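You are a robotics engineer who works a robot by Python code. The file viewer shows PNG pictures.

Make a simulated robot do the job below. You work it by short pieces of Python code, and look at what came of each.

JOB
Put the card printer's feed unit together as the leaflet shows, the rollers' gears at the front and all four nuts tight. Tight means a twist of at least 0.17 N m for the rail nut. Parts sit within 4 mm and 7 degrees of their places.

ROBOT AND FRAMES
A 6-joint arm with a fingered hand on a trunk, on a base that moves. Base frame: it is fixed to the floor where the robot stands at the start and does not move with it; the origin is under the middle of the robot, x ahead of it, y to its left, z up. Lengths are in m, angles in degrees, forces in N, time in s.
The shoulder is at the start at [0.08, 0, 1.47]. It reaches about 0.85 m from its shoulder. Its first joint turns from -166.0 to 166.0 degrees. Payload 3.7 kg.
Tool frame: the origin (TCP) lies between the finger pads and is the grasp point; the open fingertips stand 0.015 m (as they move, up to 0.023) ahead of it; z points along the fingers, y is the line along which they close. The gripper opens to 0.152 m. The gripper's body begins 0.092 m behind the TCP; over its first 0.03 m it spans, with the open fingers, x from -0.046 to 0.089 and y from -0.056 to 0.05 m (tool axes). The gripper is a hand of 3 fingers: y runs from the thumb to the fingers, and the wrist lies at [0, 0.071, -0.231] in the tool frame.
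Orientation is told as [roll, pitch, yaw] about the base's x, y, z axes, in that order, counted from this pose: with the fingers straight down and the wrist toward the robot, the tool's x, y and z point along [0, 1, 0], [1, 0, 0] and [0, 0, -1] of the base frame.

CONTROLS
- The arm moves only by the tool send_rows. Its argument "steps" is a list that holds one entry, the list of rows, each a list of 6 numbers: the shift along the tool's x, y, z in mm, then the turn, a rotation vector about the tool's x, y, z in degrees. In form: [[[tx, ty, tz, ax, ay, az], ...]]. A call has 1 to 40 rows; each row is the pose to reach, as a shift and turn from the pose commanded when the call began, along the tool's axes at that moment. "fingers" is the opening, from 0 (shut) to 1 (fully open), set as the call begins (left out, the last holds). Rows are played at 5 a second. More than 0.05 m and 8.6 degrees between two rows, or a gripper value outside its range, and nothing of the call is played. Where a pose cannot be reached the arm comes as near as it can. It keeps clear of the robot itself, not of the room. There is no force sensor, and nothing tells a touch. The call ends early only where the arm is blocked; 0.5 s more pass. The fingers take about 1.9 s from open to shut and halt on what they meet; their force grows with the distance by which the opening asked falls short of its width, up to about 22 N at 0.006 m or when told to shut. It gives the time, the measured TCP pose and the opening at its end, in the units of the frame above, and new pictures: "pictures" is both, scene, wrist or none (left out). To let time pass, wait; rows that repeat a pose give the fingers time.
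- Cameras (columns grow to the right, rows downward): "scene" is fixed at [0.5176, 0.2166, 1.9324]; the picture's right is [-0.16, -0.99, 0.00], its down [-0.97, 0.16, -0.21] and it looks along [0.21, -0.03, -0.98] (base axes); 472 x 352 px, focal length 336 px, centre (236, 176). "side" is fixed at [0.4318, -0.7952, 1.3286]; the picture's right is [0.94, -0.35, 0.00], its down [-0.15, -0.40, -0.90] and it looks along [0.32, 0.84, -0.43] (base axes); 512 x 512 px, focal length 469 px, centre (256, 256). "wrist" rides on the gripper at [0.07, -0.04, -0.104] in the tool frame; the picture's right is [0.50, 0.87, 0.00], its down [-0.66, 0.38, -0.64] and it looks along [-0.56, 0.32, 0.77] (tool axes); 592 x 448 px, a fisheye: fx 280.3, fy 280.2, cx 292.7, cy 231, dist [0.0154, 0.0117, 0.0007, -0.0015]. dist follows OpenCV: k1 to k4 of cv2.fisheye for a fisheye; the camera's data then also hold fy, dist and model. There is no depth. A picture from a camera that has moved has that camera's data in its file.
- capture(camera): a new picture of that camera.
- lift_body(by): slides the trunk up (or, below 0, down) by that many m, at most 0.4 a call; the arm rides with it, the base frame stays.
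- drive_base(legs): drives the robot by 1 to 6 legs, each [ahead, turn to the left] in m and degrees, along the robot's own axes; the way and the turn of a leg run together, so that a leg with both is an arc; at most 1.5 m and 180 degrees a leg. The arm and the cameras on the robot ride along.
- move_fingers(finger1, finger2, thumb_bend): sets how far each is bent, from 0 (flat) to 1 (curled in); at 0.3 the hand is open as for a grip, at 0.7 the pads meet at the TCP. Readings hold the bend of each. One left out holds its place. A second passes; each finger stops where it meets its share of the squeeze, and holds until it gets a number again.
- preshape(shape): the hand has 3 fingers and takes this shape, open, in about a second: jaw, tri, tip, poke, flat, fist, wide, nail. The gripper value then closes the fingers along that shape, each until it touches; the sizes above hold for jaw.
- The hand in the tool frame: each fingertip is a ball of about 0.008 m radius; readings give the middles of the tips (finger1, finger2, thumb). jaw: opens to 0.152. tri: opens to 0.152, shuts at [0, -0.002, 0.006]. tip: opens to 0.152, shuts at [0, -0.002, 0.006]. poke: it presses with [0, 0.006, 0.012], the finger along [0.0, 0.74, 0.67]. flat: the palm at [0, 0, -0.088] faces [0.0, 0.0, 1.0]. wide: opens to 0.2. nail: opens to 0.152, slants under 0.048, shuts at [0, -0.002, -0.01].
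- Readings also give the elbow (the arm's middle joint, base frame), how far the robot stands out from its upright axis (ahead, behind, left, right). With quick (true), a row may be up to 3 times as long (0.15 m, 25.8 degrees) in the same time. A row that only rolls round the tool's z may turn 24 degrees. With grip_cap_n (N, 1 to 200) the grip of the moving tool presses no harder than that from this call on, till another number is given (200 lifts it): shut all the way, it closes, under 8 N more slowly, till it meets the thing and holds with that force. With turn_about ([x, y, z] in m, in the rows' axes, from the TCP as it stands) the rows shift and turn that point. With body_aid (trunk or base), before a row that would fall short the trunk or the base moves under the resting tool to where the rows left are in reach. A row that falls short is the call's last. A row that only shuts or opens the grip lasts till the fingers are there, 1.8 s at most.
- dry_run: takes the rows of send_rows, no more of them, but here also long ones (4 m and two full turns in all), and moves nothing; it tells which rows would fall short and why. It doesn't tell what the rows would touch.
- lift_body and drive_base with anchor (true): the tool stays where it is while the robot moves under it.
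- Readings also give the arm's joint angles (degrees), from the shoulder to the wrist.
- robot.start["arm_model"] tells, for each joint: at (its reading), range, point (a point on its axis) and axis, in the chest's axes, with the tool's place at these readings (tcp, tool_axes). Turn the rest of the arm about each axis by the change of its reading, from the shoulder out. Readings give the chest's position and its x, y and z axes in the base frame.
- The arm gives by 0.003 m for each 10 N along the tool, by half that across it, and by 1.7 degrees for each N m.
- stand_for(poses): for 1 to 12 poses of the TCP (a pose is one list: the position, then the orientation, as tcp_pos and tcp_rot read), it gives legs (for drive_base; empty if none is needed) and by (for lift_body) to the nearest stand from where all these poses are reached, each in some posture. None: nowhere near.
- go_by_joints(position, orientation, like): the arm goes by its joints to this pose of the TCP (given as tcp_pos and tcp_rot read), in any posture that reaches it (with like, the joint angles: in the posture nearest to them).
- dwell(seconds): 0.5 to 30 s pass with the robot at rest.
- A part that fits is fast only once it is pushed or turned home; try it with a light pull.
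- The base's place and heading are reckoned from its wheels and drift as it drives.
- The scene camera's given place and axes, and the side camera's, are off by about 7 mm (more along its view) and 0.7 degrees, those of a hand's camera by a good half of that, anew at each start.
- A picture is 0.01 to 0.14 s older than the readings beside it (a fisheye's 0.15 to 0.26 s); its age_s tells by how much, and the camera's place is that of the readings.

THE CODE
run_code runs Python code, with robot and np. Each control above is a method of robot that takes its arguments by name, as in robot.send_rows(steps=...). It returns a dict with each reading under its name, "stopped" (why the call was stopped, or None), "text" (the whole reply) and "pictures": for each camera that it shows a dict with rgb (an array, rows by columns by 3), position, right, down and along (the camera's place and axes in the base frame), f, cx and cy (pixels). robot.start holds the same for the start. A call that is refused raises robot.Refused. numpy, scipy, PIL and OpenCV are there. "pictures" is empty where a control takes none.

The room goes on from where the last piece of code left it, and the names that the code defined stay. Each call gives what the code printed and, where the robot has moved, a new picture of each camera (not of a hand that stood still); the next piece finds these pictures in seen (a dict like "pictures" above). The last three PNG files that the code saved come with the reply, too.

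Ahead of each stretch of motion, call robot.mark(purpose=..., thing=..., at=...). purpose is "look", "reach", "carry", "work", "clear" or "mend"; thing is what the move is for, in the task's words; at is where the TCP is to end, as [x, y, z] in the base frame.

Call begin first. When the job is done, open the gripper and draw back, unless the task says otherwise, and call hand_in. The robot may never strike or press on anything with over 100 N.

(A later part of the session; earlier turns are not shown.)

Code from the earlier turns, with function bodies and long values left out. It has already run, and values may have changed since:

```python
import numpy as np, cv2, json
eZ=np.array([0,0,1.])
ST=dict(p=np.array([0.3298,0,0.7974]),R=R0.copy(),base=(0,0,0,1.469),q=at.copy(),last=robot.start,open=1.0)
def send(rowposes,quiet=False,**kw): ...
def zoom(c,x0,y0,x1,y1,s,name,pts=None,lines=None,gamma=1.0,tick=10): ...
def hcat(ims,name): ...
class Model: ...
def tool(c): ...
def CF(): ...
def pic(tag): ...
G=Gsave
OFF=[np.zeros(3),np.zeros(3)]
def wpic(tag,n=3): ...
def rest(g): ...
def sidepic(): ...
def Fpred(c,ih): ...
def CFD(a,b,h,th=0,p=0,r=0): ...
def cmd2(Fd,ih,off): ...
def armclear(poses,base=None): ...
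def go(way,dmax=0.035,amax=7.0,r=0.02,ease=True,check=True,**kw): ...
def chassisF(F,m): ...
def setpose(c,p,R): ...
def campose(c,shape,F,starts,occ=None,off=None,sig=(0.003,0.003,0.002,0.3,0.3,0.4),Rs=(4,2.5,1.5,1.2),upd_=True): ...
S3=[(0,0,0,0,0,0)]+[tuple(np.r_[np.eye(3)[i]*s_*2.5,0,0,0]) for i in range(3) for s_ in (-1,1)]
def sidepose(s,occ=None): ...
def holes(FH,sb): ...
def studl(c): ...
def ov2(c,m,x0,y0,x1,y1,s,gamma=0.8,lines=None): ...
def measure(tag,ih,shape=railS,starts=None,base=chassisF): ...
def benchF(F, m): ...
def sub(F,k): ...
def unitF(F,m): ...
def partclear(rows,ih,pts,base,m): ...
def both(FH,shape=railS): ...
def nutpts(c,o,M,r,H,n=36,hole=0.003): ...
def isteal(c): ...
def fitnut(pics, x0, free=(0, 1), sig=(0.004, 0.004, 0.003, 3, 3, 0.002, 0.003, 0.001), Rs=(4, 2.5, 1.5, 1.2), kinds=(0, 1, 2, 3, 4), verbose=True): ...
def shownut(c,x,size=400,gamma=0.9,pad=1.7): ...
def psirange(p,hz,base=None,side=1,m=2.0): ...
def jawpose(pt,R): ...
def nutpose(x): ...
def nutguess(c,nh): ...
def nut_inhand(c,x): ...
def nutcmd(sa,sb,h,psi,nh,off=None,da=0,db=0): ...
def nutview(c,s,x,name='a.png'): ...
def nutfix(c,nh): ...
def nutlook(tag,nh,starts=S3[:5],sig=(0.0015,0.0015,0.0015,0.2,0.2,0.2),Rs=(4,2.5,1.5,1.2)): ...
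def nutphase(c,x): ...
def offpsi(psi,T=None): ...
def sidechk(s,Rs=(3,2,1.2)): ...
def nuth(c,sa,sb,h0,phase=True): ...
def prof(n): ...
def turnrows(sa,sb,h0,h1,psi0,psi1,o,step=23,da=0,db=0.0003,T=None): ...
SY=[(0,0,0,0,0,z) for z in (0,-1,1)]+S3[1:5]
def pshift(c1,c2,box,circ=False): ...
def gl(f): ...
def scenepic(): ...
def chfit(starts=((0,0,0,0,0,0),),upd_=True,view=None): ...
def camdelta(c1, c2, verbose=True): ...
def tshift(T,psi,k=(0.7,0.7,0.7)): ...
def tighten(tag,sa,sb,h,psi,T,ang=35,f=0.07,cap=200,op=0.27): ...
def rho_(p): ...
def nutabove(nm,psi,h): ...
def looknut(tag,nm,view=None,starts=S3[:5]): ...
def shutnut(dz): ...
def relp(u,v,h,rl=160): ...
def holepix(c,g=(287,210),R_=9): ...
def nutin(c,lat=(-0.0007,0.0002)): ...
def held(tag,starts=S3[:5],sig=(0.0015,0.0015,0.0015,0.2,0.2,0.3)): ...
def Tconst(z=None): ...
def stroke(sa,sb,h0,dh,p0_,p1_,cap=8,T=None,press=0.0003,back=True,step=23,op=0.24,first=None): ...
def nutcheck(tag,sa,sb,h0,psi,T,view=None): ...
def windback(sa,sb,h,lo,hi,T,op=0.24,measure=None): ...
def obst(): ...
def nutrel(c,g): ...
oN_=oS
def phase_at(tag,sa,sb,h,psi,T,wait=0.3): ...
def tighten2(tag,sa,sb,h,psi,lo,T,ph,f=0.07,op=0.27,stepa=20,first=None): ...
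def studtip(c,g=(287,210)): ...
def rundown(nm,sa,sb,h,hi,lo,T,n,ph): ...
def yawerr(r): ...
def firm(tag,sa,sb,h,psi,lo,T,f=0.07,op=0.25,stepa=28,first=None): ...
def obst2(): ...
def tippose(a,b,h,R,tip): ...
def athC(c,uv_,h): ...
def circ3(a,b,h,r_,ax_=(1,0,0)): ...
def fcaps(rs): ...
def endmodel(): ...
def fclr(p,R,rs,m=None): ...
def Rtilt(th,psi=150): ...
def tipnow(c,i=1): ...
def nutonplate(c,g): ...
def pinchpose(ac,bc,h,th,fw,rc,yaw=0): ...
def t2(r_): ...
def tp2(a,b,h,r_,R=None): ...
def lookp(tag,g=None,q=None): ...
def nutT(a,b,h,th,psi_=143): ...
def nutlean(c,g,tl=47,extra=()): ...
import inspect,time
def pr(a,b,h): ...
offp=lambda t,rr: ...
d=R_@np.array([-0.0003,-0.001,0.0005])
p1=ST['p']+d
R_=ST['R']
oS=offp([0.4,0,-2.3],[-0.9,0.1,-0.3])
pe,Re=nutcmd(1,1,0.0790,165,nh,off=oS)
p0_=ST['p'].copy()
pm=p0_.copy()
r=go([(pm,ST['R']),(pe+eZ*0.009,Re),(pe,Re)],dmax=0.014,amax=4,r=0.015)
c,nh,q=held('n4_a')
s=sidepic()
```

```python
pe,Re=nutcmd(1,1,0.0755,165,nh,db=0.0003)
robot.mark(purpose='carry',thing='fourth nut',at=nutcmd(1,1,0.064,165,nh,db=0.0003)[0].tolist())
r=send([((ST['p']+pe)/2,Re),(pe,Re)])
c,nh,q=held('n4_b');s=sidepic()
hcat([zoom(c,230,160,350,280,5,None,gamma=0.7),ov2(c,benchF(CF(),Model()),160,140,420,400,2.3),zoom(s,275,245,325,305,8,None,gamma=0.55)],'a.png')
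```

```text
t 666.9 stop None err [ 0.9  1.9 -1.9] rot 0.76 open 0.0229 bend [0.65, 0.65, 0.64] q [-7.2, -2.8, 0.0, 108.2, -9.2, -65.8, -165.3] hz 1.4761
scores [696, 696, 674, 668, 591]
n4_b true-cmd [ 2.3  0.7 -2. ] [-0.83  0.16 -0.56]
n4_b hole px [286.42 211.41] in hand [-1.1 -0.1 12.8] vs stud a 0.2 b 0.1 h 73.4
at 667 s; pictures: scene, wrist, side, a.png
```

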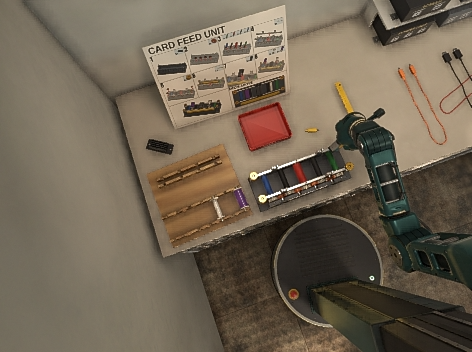

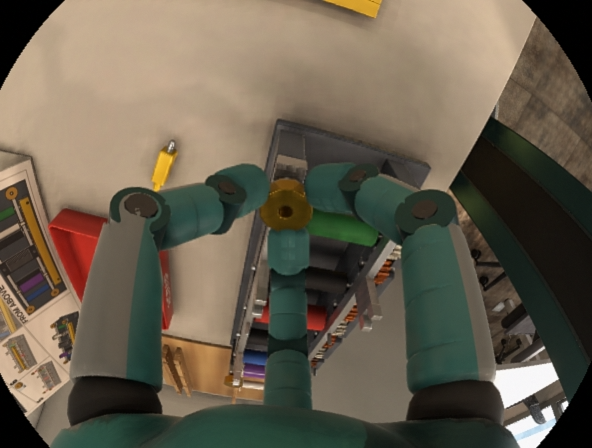

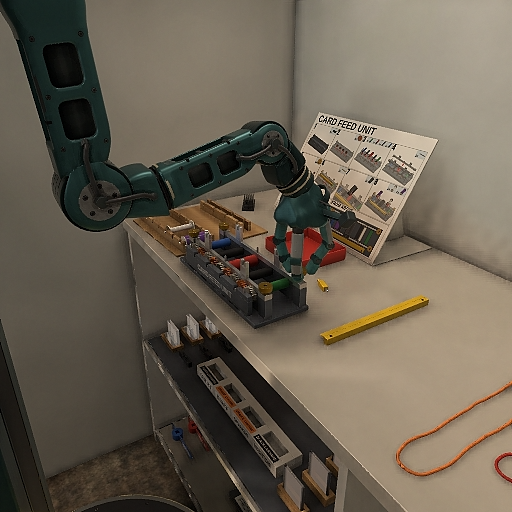

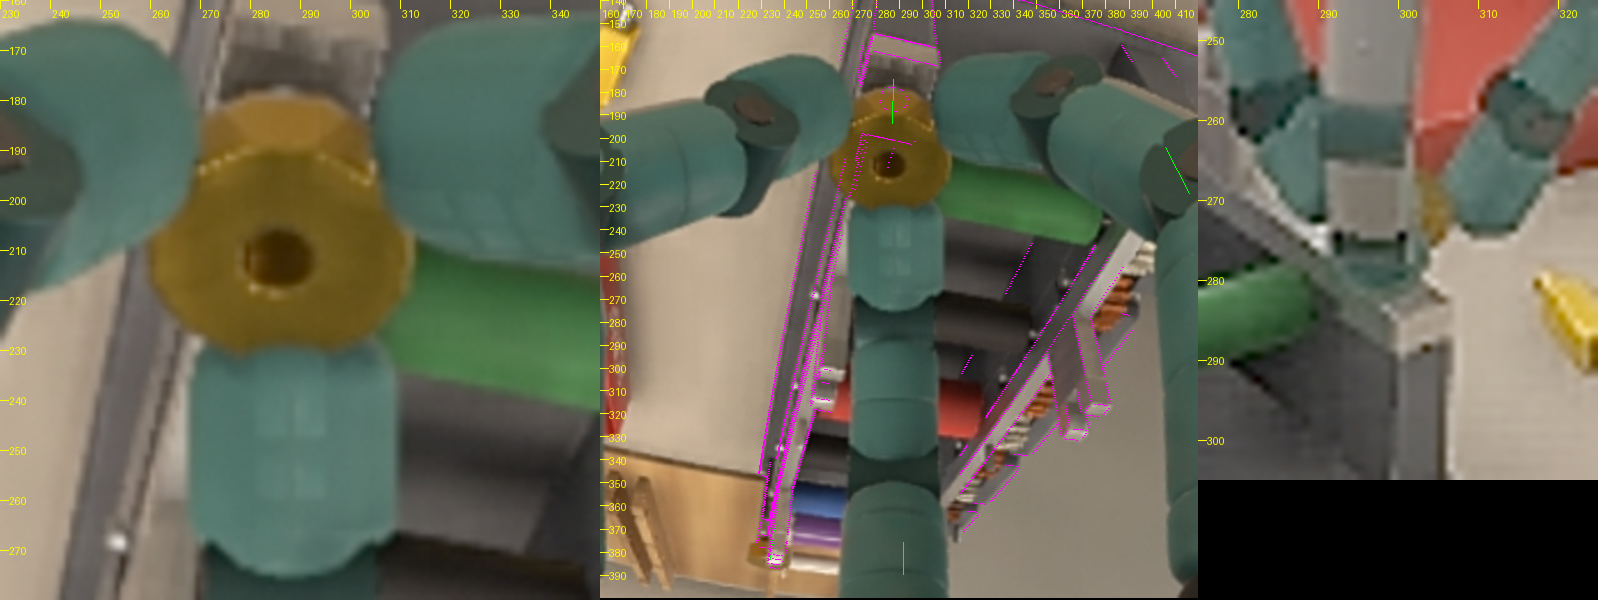

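```python
rows=[nutcmd(1,1,h_,165,nh,db=0.0003) for h_ in (0.0720,0.0702,0.0684)]
r=send(rows)
c,nh2,q=held('n4_c')
assert abs(nh2[0][2]-nh[0][2])<0.001 and q[2]<0.0700
rows=[nutcmd(1,1,h_,165,nh,db=0.0003) for h_ in (0.0668,0.0652,0.0642)]
r=send(rows)
c,nh2,q=held('n4_d');s=sidepic()
hcat([zoom(c,230,160,350,280,5,None,gamma=0.7),zoom(s,275,245,325,305,8,None,gamma=0.55)],'a.png');print(studtip(c))
```

```text
t 667.7 stop None err [ 3.4  3.3 -1.4] rot 0.6 open 0.0229 bend [0.65, 0.65, 0.64] q [-7.4, -2.8, 0.0, 107.2, -9.4, -64.9, -165.0] hz 1.4761
scores [703, 701, 680, 667, 640]
n4_c true-cmd [ 2.3  0.6 -0.4] [-0.84  0.29 -0.48]
n4_c hole px [286.71 211.63] in hand [-1.1  0.  12.7] vs stud a -0.1 b 0.1 h 70.1
Traceback (most recent call last):
  File "code290", line 4, in <module>
    assert abs(nh2[0][2]-nh[0][2])<0.001 and q[2]<0.0700
           ^^^^^^^^^^^^^^^^^^^^^^^^^^^^^^^^^^^^^^^^^^^^^
AssertionError
at 668 s; pictures: scene, wrist, side
```

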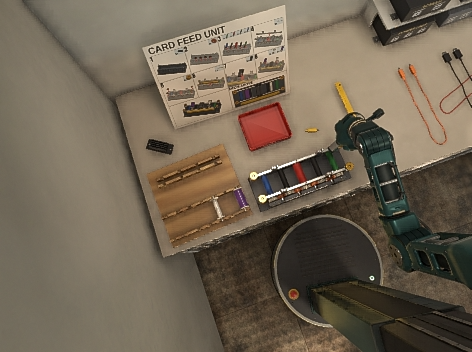

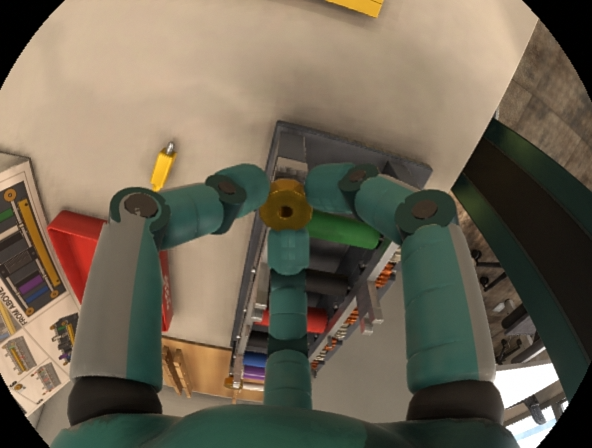

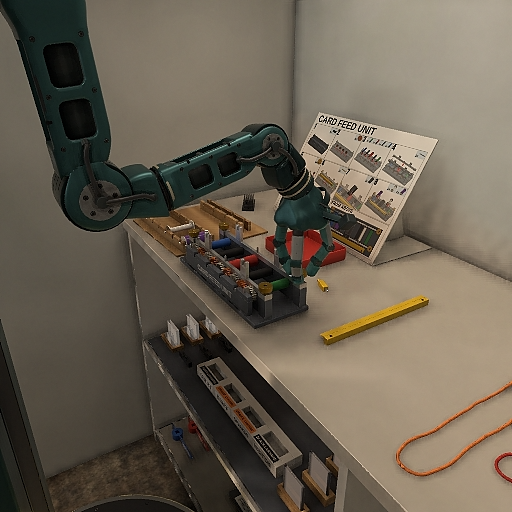

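```python
OFF[0][2]=-0.0014
rows=[nutcmd(1,1,h_,165,nh,db=0.0003) for h_ in (0.0672,0.0654,0.0640)]
r=send(rows)
c,nh2,q=held('n4_d');s=sidepic()
hcat([zoom(c,230,160,350,280,5,None,gamma=0.7),zoom(s,275,245,325,305,8,None,gamma=0.55)],'a.png');print(studtip(c))
```

```text
t 668.5 stop None err [2.  1.4 0.2] rot 0.47 open 0.0229 bend [0.65, 0.65, 0.64] q [-7.6, -2.7, 0.0, 106.3, -10.0, -64.2, -164.7] hz 1.4762
scores [675, 667, 666, 665, 590]
n4_d true-cmd [ 2.4  0.9 -0.9] [-0.95  0.05 -0.39]
n4_d hole px [286.39 211.  ] in hand [-0.9 -0.3 12.7] vs stud a 0.5 b 0.6 h 64.5
(array([286.3895, 210.9968]), np.float64(2.75), np.float64(-4.75), np.float64(0.2486607307645504))
at 669 s; pictures: scene, wrist, side, a.png
```

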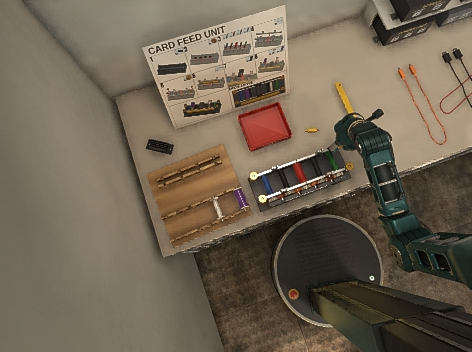

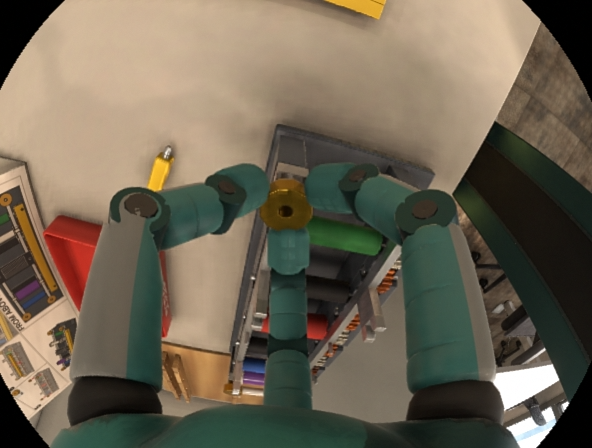

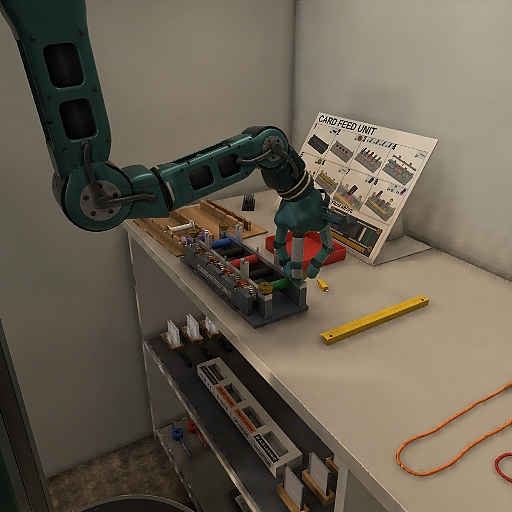

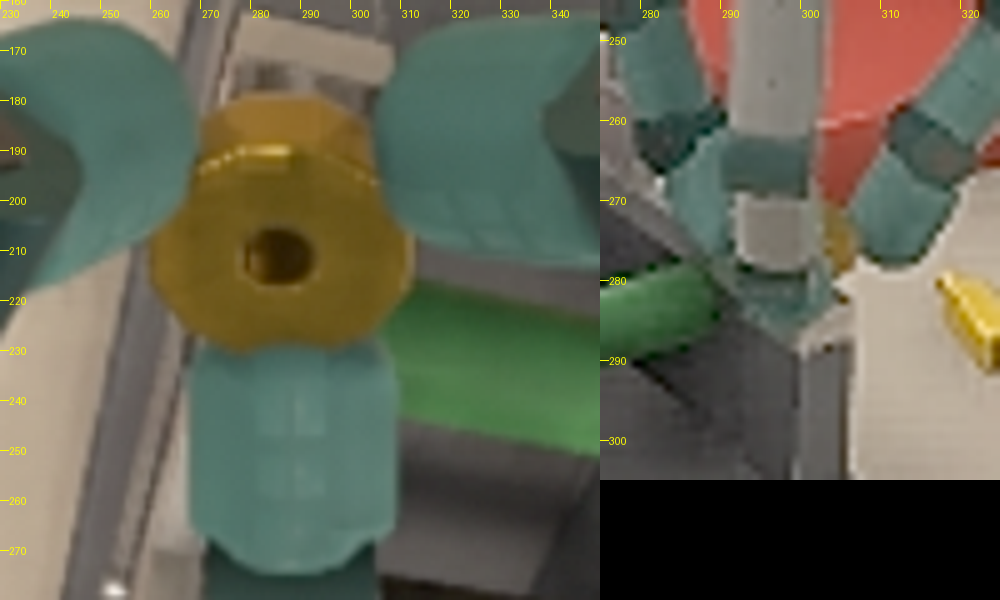

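```python
print(oN_,T)
T=Tconst(-1.5);print(T)
robot.mark(purpose='work',thing='fourth nut',at=ST['p'].tolist())
stroke(1,1,0.0642,0.0002,165,76,T=T,back=False)
c,nh2,q=held('n4_e',starts=SY,sig=(0.002,0.002,0.0015,0.25,0.25,0.6));print(studtip(c))
zoom(c,230,160,350,280,5,'a.png',gamma=0.7)
```

```text
Traceback (most recent call last):
  File "code292", line 1, in <module>
    print(oN_,T)
              ^
NameError: name 'T' is not defined
at 669 s; pictures: none, as the robot has not moved
```

```python
print(oN_)
T4=Tconst(-1.5);print(T4)
robot.mark(purpose='work',thing='fourth nut',at=ST['p'].tolist())
stroke(1,1,0.0642,0.0002,165,76,T=T4,back=False)
c,nh2,q=held('n4_e',starts=SY,sig=(0.002,0.002,0.0015,0.25,0.25,0.6));print(studtip(c))
zoom(c,230,160,350,280,5,'a.png',gamma=0.7)
```

```text
[-0.0005  0.0003  0.0129]
{0: array([ 2.4198,  0.9046, -1.5   , -0.9463,  0.0464, -0.3869]), 300: array([ 2.4198,  0.9046, -1.5   , -0.9463,  0.0464, -0.3869])}
27 t 670.2 held 0.0233 tips r [17.3 18.9 18.6] z [0.005, 0.0047, 0.0052] yaw err -0.10 err [ 0.1  3.  -0.4] back err [ 0.1  3.  -0.4]
scores [963, 959, 955, 921, 894, 586, 514]
n4_e true-cmd [ 1.   0.3 -0.8] [-1.43  0.24 -0.21]
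n4_e hole px [284.43 213.07] in hand [-1.5 -0.9 11.4] vs stud a -0.0 b 0.2 h 65.9
(array([284.4284, 213.0732]), np.float64(2.75), np.float64(-4.75), np.float64(0.26972472582962637))
at 670 s; pictures: scene, wrist, side, a.png
```

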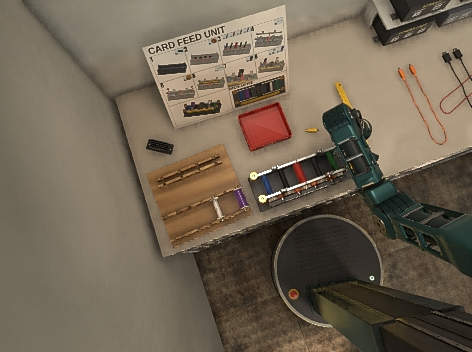

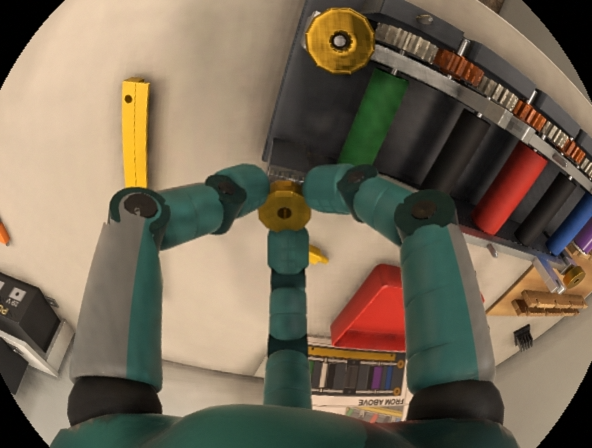

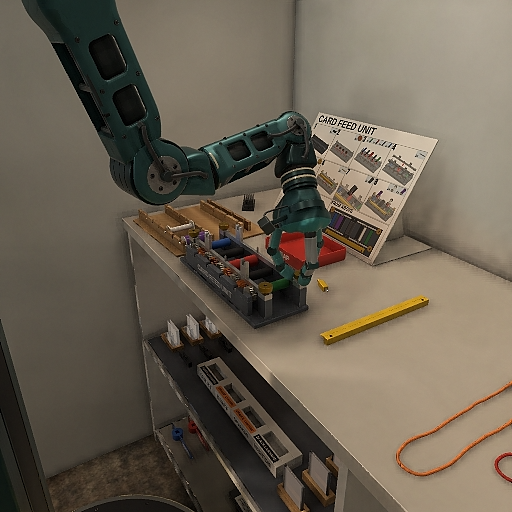

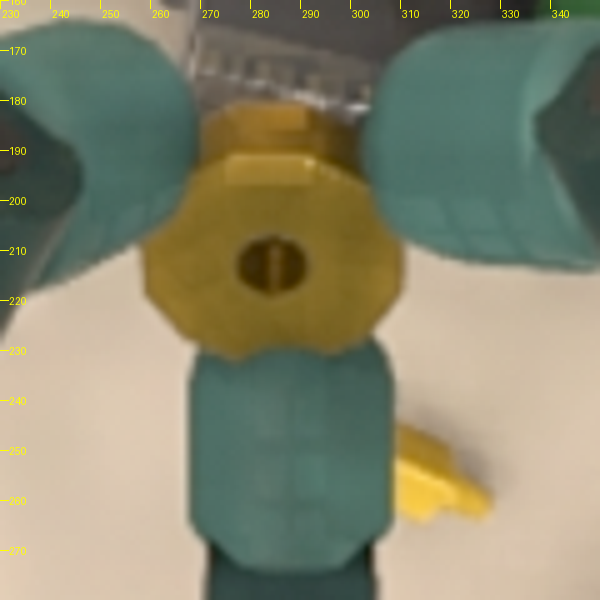

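```python
T4={76:np.array([1.0,0.3,-1.2,-1.3,0.2,-0.2]),165:np.array([2.4,0.9,-1.3,-0.95,0.05,-0.39])}
r=send([(ST['p'],ST['R'])]+turnrows(1,1,0.0642,0.0642,76,165,oN_,T=T4),fingers=0.24,quiet=True)
ph,h1,c=phase_at('n4_f',1,1,0.0644,165,T4,wait=0.6);print(studtip(c))
assert 0.063<h1<0.066
h4,ph,c=rundown('n4',1,1,0.0641,165,76,T4,5,ph)
zoom(c,230,160,350,280,5,'a.png',gamma=0.7);print(h4)
```

```text
scores [721, 721, 719, 707, 684, 678, 647, 591, 519, 441, 304, 300]
n4_f true-cmd [ 2.1  0.4 -2.8] [-0.74  0.09 -0.33]
nut h 64.22 | free fit a -0.6 b 0.3 h 63.6 | phase 0.9 (0.11)
(array([286.2767, 211.1473]), np.float64(3.0), np.float64(-4.75), np.float64(0.2358409264686755))
28 t 677.9 held 0.0183 tips r [17.6 17.2 18. ] z [0.006, 0.0065, 0.0064] yaw err -0.42 err [-2.6  4.1 -1.3] back err [-0.9  1.3 -2. ]
29 t 682.6 held 0.0206 tips r [15.8 16.8 18.9] z [0.0059, 0.0065, 0.0056] yaw err -0.62 err [-3.1  3.5 -2.4] back err [-1.6  0.7 -0.2]
30 t 687.5 held 0.0201 tips r [15.9 17.3 19.8] z [0.0068, 0.0074, 0.0058] yaw err -0.22 err [-4.3  3.2 -2.1] back err [-1.   0.2 -1.5]
31 t 692.6 held 0.0212 tips r [15.6 17.6 18.5] z [0.0043, 0.0054, 0.006] yaw err -0.52 err [-2.6  2.8 -2.8] back err [-2.6  2.1 -1.5]
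32 t 698.0 held 0.0236 tips r [16.4 18.  19.3] z [0.0051, 0.0054, 0.0056] yaw err -0.32 err [-2.8  4.4 -2.5] back err [-0.4  1.4 -1.8]
scores [724, 723, 722, 718, 708, 682, 626, 567, 526, 426, 320, 300]
n4_32 true-cmd [ 1.7 -0.2 -2.9] [-0.82 -0.04 -0.61]
nut h 63.13 | free fit a -0.6 b 0.3 h 62.5 | phase 14.1 (0.08)
(array([284.7879, 210.0425]), np.float64(3.25), np.float64(-4.75), np.float64(0.21602763152801716))
0.06311111111111109
at 698 s; pictures: scene, wrist, side, a.png
```

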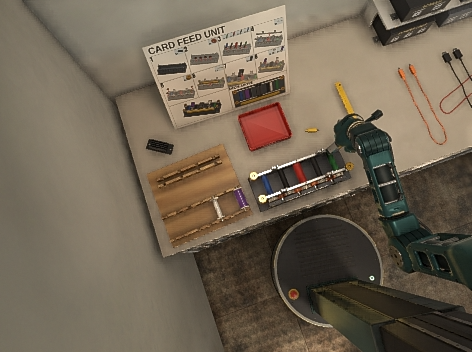

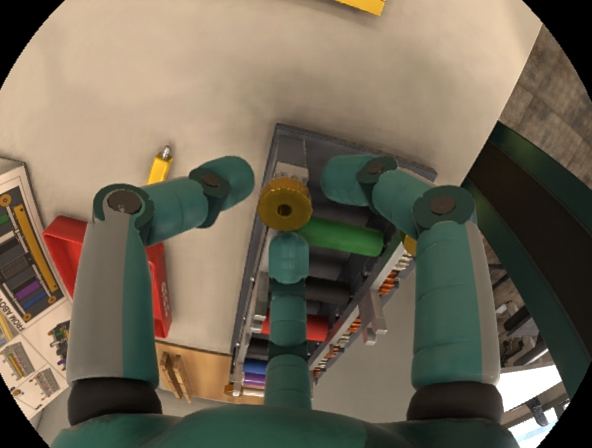

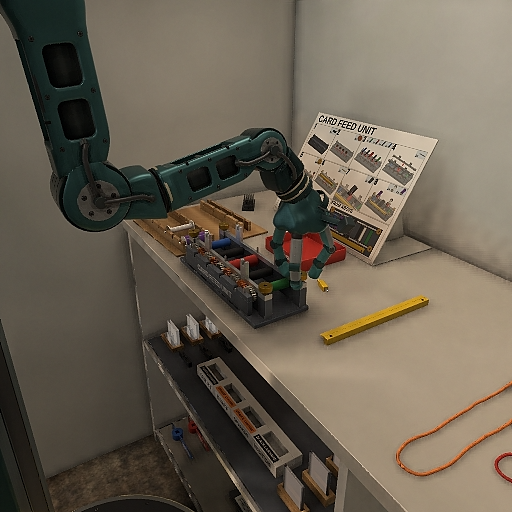

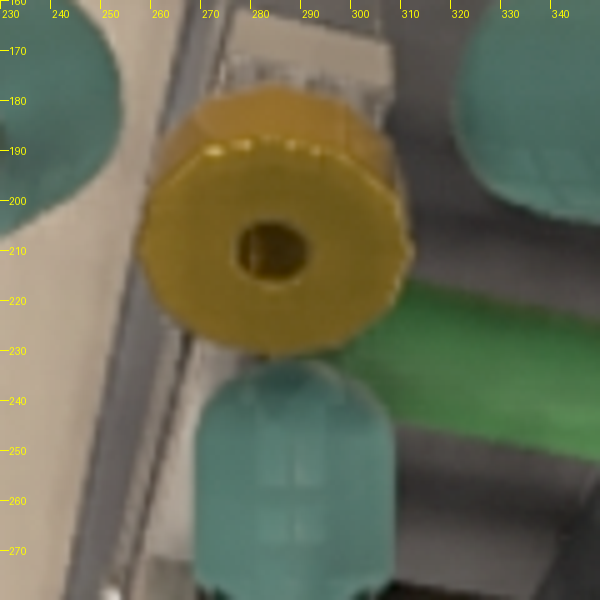

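```python
h4,ph,c=rundown('n4',1,1,0.0631,165,76,T4,6,ph)
zoom(c,230,160,350,280,5,'a.png',gamma=0.7);print(h4)
```

```text
33 t 702.9 held 0.0206 tips r [15.7 17.1 19.2] z [0.0063, 0.0063, 0.006] yaw err -0.42 err [-2.1  3.9 -1. ] back err [-1.6  0.5 -1.5]
34 t 707.6 held 0.0219 tips r [15.5 17.3 19.8] z [0.0053, 0.0061, 0.0057] yaw err -0.12 err [-4.1  4.3 -1.9] back err [-0.5  2.6 -1.1]
35 t 712.3 held 0.0221 tips r [16.7 18.4 18.9] z [0.0051, 0.0062, 0.0047] yaw err -0.32 err [-2.6  3.2 -1.1] back err [-0.6  1.4 -1.3]
36 t 717.3 held 0.0239 tips r [17.9 18.1 19. ] z [0.0052, 0.006, 0.0042] yaw err -0.12 err [-2.3  3.7 -0.4] back err [-1.8  1.4 -2.3]
37 t 722.3 held 0.0189 tips r [17.6 17.7 19.1] z [0.0059, 0.0065, 0.0056] yaw err -0.32 err [-1.4  3.7 -0.8] back err [-2.1  1.9 -2.1]
38 t 727.1 held 0.0206 tips r [16.  17.8 19.1] z [0.0064, 0.0064, 0.0052] yaw err -0.02 err [-1.5  2.9 -1.5] back err [-2.4  0.8 -1.3]
scores [742, 738, 729, 653, 638, 637, 608, 540, 444, 431, 298, 282]
n4_38 true-cmd [ 1.6 -0.5 -3. ] [-1.02  0.28 -1.48]
nut h 61.47 | free fit a 0.4 b 0.5 h 62.0 | phase 25.9 (0.13)
(array([284.656 , 208.7827]), np.float64(4.5), np.float64(-0.25), np.float64(0.6501619047948595))
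0.06191333333333333
at 727 s; pictures: scene, wrist, side, a.png
```

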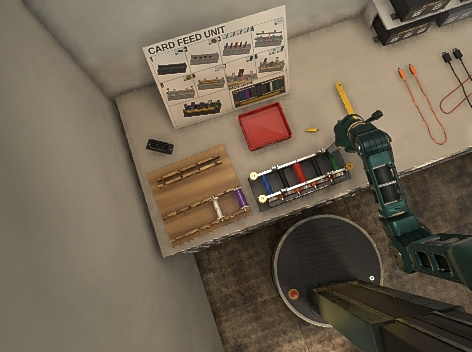

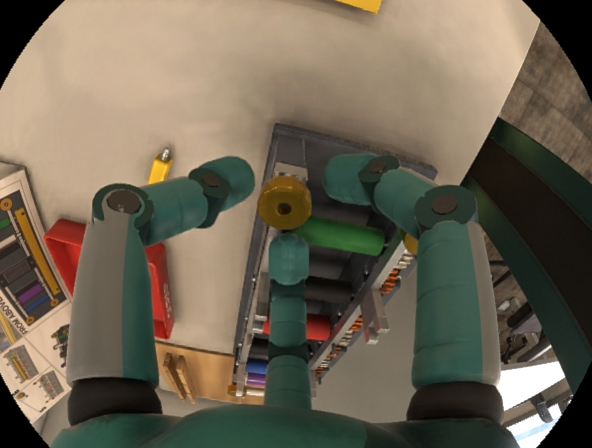

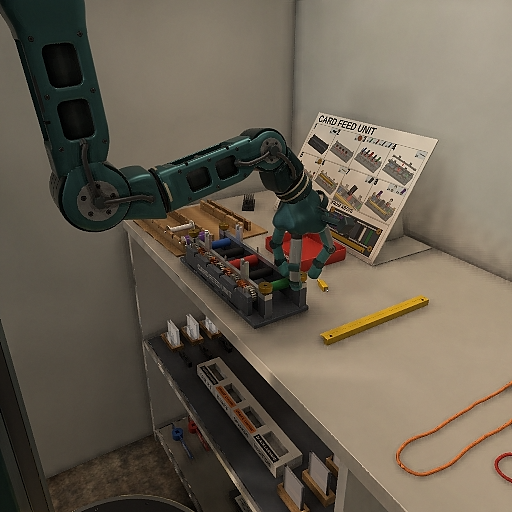

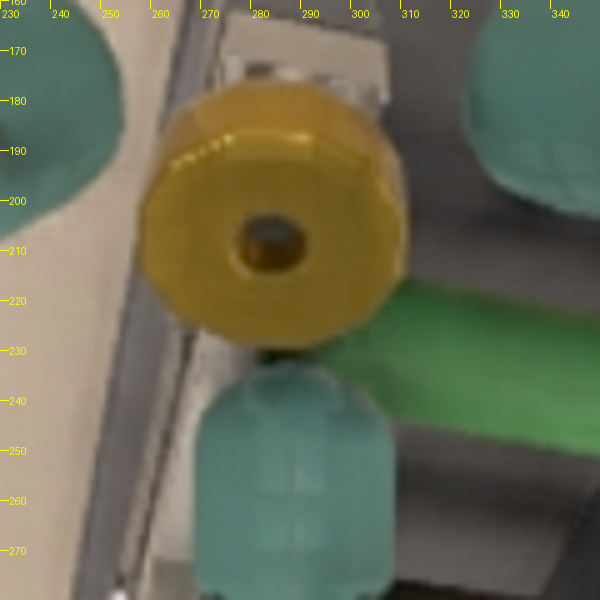

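```python
print({k:round(G[k],5) for k in G if k[0]=='c' and len(k)<4})
chfit()
print({k:round(G[k],5) for k in G if k[0]=='c' and len(k)<4})
```

```text
{'cu': np.float64(0.00048), 'cv': np.float64(0.00026), 'cth': np.float64(0.80829), 'cl': np.float64(0.12369), 'cb0': np.float64(-0.00438), 'cb1': np.float64(0.01471), 'cb2': 0.005, 'ch': np.float64(0.01239), 'ct': np.float64(0.002), 'chs': 0.112}
scores [864]
chassis u 0.43 v 0.36 th 0.71
{'cu': np.float64(0.00043), 'cv': np.float64(0.00036), 'cth': np.float64(0.70917), 'cl': np.float64(0.12369), 'cb0': np.float64(-0.00438), 'cb1': np.float64(0.01471), 'cb2': 0.005, 'ch': np.float64(0.01239), 'ct': np.float64(0.002), 'chs': 0.112}
at 727 s; pictures: none, as the robot has not moved
```

```python
T4={76:np.array([0.3,0.3,-1.9,-1.3,0.2,-0.2]),165:np.array([1.8,0.0,-2.2,-0.95,0.1,-0.39])}
robot.mark(purpose='work',thing='fourth nut',at=ST['p'].tolist())
first=turnrows(1,1,0.0622,0.0622,165,165.01,oN_,T=T4)[-1]
ps,M2=firm('n4_t1',1,1,0.0622,165,76,T4,first=first);print(ps,M2,studtip(pic('n4_t1_un')))
```

```text
psi 137 tips r [16.1 17.5 18.6] [0.0032, 0.0039, 0.0038] err [-1.1  2.  -4.2] yaw err 0.16
  psi 109 tips r [16.1 18.3 17.2] [0.0032, 0.0044, 0.0039] err [-1.7  2.  -3.5] yaw err 0.02
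  psi 81 tips r [16.1 18.3 17.2] [0.0032, 0.0044, 0.0039] err [-2.4  2.2 -3.3] yaw err -0.03
  psi 76 tips r [16.1 18.3 17.2] [0.0032, 0.0044, 0.0039] err [-1.8  3.6 -2.6] yaw err -0.22
scores [978, 967, 966, 896, 869, 784, 771, 678, 671, 662, 614, 596]
n4_t1_un true-cmd [ 2.3 -1.  -2.1] [-1.04  0.56 -0.42]
nut h 61.95 | free fit a 1.0 b 1.4 h 61.1 | phase 7.9 (0.15)
hand moved [ 1.26 -0.44  2.41] turn [-0.01   0.08  -0.577] 60 res 0.14
moment at TCP 0.34, about the nut 0.34 N m yaw err after -0.02
76 0.3362850931721775 (array([288.5018, 213.9856]), np.float64(4.5), np.float64(-0.25), np.float64(0.7982482481593839))
at 734 s; pictures: scene, wrist, side, a.png
```

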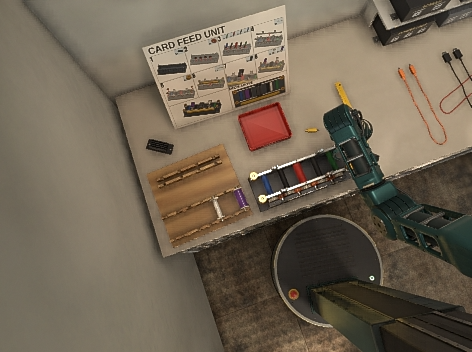

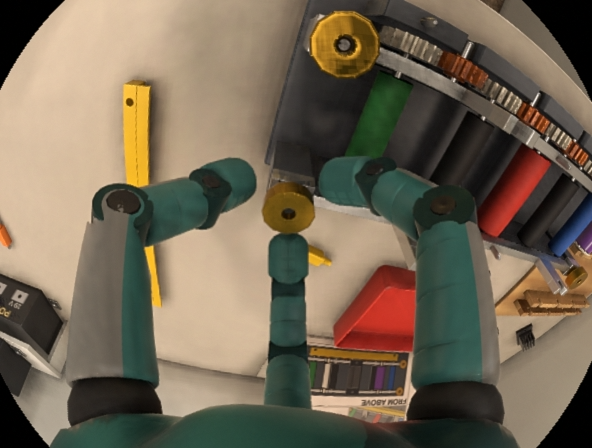

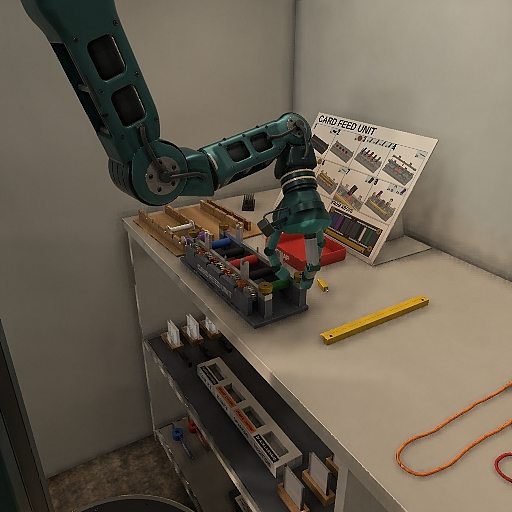

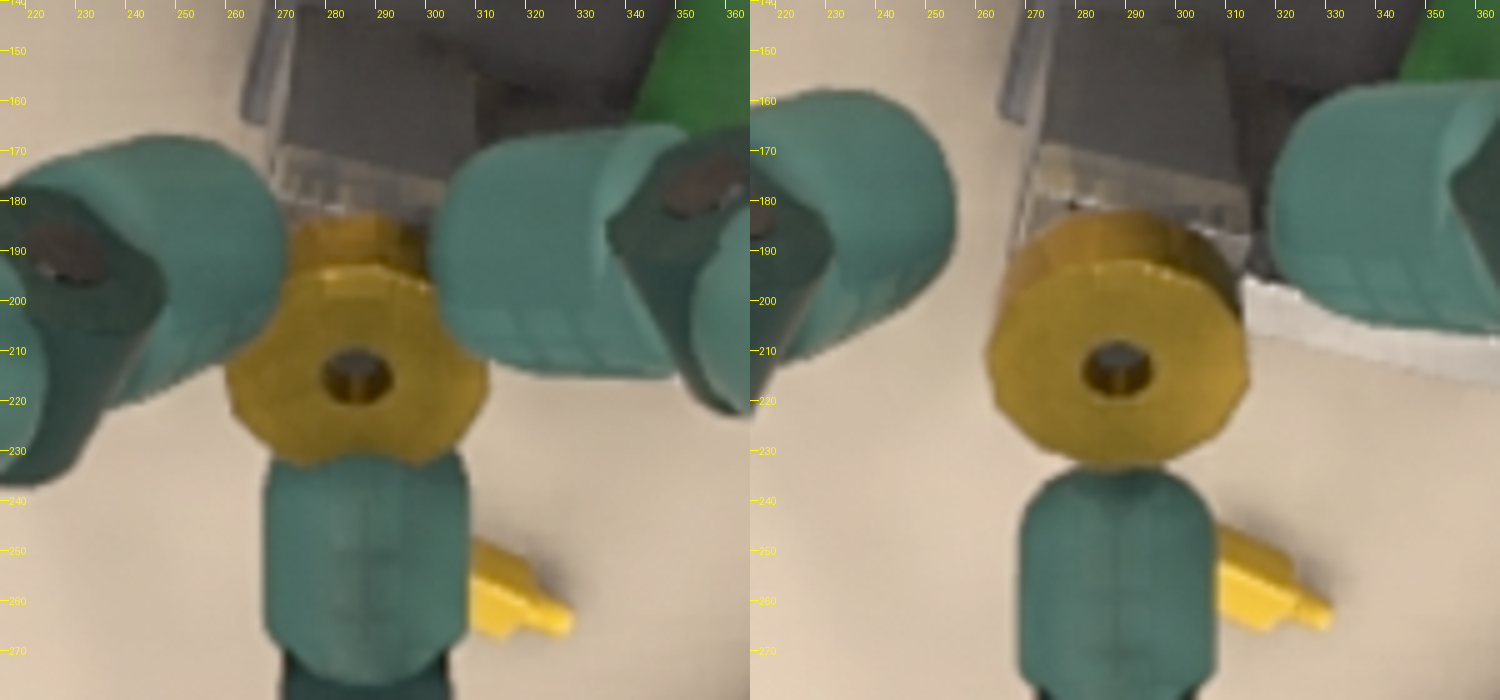

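```python
T4={76:np.array([1.2,-0.2,-2.0,-1.2,0.3,-0.3]),165:np.array([1.8,0.0,-2.2,-0.95,0.1,-0.39])}
r=send(turnrows(1,1,0.0624,0.0624,76,137,oN_,T=T4,step=18),fingers=0.24,quiet=True)
p_a,h1,c=phase_at('n4_g',1,1,0.0619,137,T4,wait=0.6);print(studtip(c))
ps,M2=firm('n4_t2',1,1,0.0622,137,92,T4,stepa=23);print(ps,M2,studtip(pic('n4_t2_un')))
```

```text
scores [530, 528, 526, 522, 503, 495, 494, 376, 369, 346, 308, 290]
n4_g true-cmd [2.7 1.5 0.3] [-1.23 -0.04 -0.16]
nut h 62.89 | free fit a 1.0 b 0.9 h 64.2 | phase 3.4 (0.12)
(array([285.8688, 209.3535]), np.float64(6.25), np.float64(0.5), np.float64(0.7543080618602033))
  psi 114 tips r [14.8 18.8 15.6] [0.0042, 0.0056, 0.0053] err [-0.1  1.6 -0.9] yaw err -0.05
  psi 92 tips r [14.8 19.8 15.3] [0.0042, 0.0069, 0.0057] err [-0.5 -0.3 -1.5] yaw err 0.27
scores [1092, 1091, 1072, 947, 932, 901, 762, 703, 618, 534, 523, 492]
n4_t2_un true-cmd [ 1.4 -1.1 -3. ] [-1.11  0.18 -0.07]
nut h 62.13 | free fit a -0.0 b 1.2 h 61.3 | phase 13.5 (0.17)
hand moved [-1.74  1.31  0.43] turn [-0.037 -0.112 -0.494] 79 res 0.14
moment at TCP 0.29, about the nut 0.30 N m yaw err after -0.03
92 0.2951052684977896 (array([286.1974, 214.2931]), np.float64(5.75), np.float64(-0.25), np.float64(0.8026825767220122))
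at 741 s; pictures: scene, wrist, side, a.png
```

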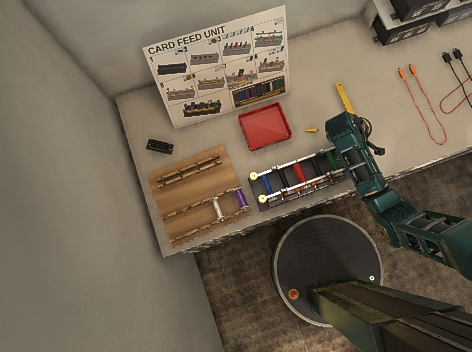

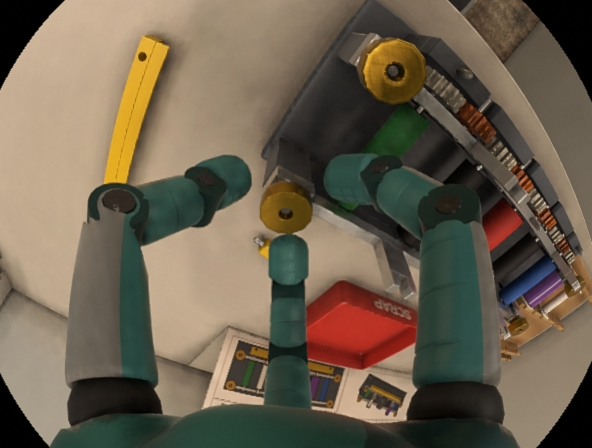

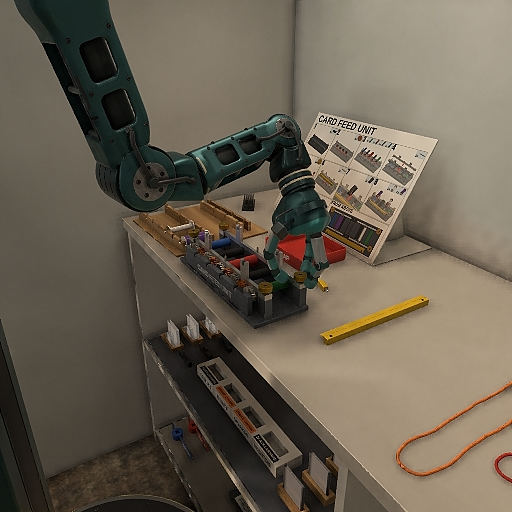

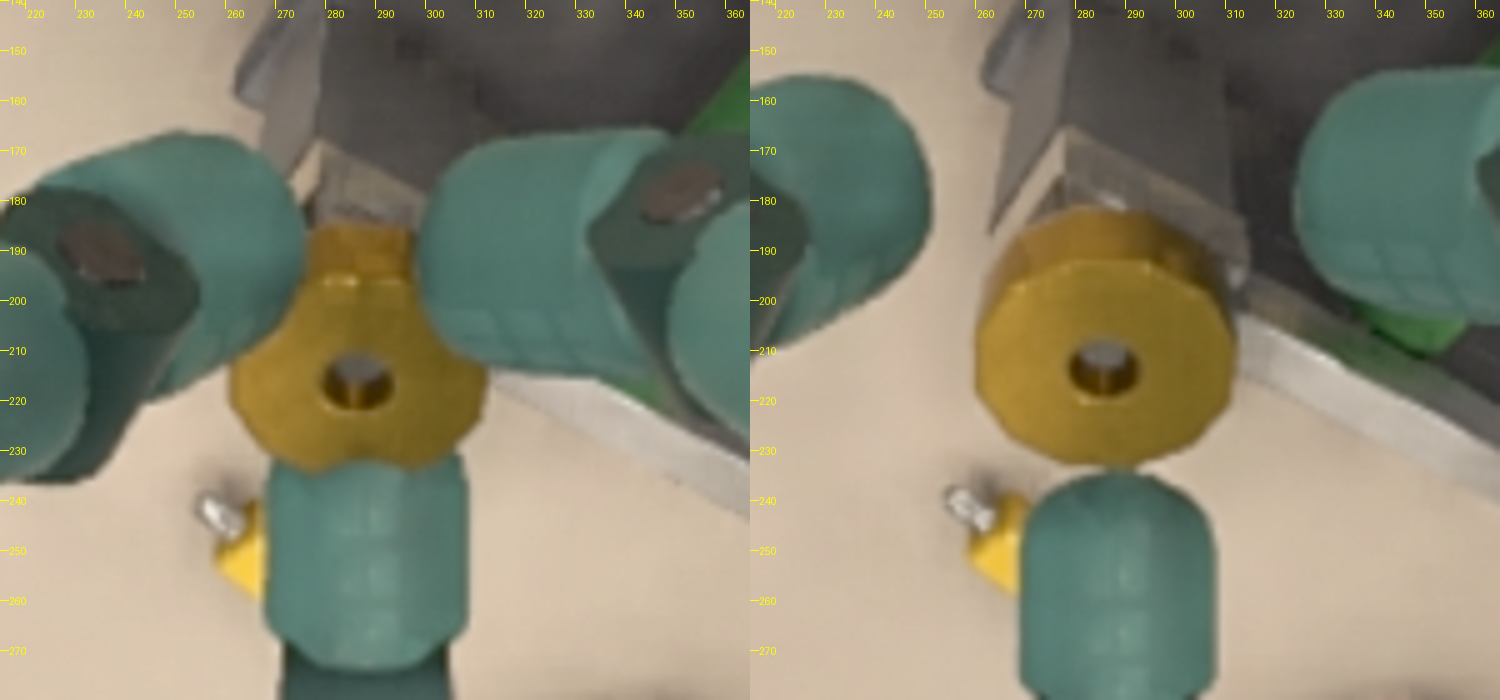

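```python
T4={76:np.array([1.0,-0.6,-2.4,-1.15,0.25,-0.2]),165:np.array([1.8,0.2,-2.0,-0.95,0.1,-0.39])}
r=send(turnrows(1,1,0.0622,0.0622,92,137,oN_,T=T4,step=18),fingers=0.24,quiet=True)
c,x,h,h2=nutcheck('n4_h',1,1,0.0619,137,T4,view='a.png');print(studtip(c))
```

```text
scores [563, 560, 558, 554, 489, 445, 387]
n4_h true-cmd [ 2.2 -1.1 -2.4] [-0.96  0.3  -0.42]
nut h 61.78 | free fit a 0.8 b 0.5 h 62.5 | phase 13.3 (0.14)
stud axis in tool [-1.7 -0.  13. ] hole px [284.9 211.8]
(array([284.9423, 211.8187]), np.float64(6.25), np.float64(0.25), np.float64(0.8169995886433695))
at 742 s; pictures: scene, wrist, side, a.png
```

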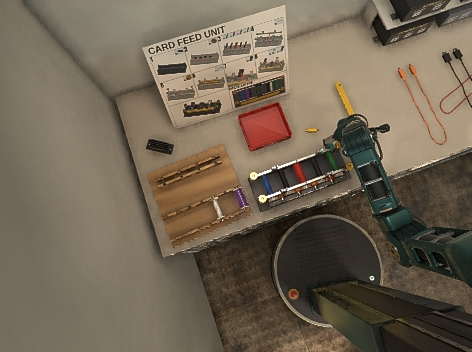

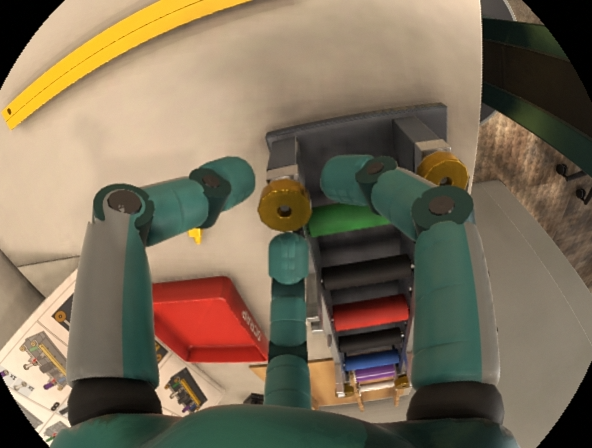

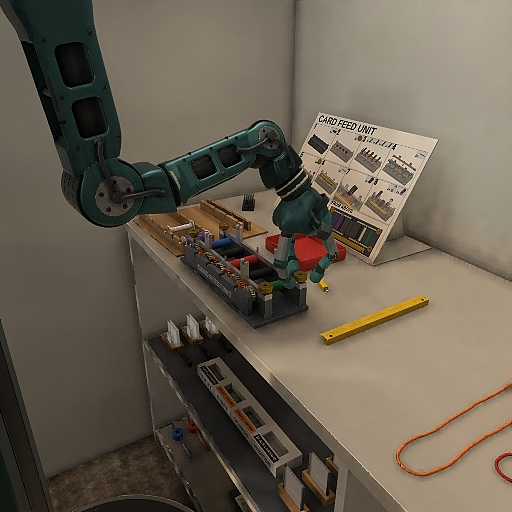

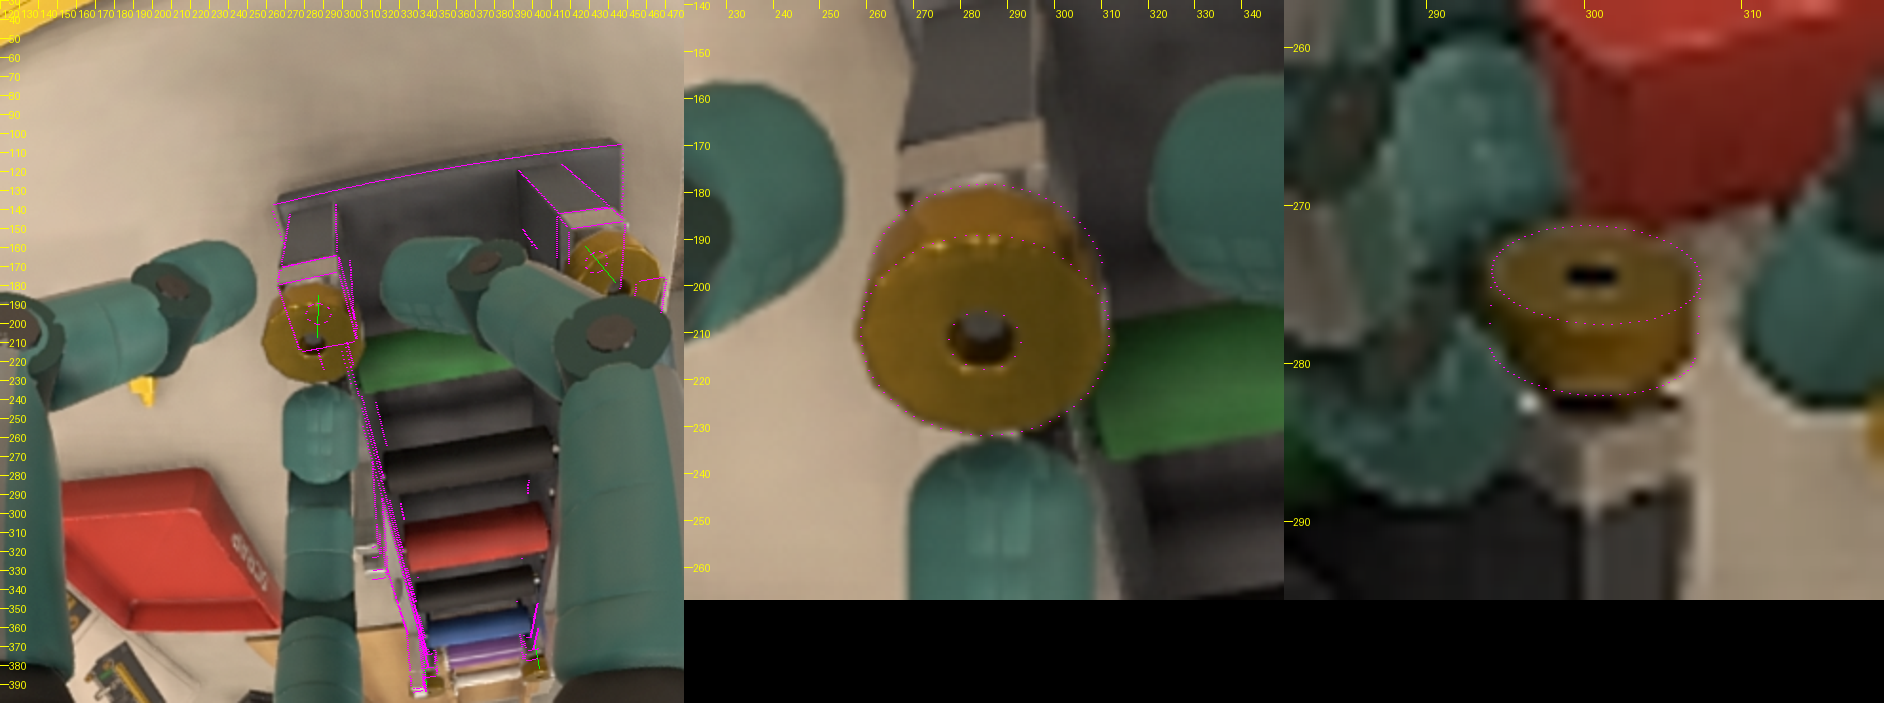

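```python
T4=tshift(T4,137,k=(0.8,0.8,0.5));print(T4)
first=turnrows(1,1,0.0620,0.0620,137,137.01,oN_,T=T4)[-1]
robot.mark(purpose='work',thing='fourth nut',at=first[0].tolist())
ps,M2=firm('n4_t3',1,1,0.0620,137,93,T4,stepa=22,first=first);print(ps,M2,studtip(pic('n4_t3_un')))
```

```text
{76: array([ 1.52  , -1.4486, -2.5511, -1.15  ,  0.25  , -0.2   ]), 165: array([ 2.32  , -0.6486, -2.1511, -0.95  ,  0.1   , -0.39  ])}
  psi 115 tips r [14.8 15.9 18.6] [0.0054, 0.0036, 0.0047] err [-2.7  0.9 -2.6] yaw err 0.51
scores [654, 648, 638, 636, 635, 583, 467, 426, 364, 323, 294, 260]
n4_t3_un true-cmd [ 2.1 -1.6 -1.6] [-1.37  0.53 -0.42]
nut h 62.32 | free fit a 0.4 b 0.7 h 62.4 | phase 9.3 (0.20)
hand moved [1.11 0.37 1.12] turn [-0.414  0.041 -1.682] 128 res 0.15
moment at TCP 0.99, about the nut 0.99 N m yaw err after -0.10
115 0.986615248612633 (array([286.1638, 211.0502]), np.float64(6.5), np.float64(0.25), np.float64(0.7979215947674431))
at 745 s; pictures: scene, wrist, side, a.png
```

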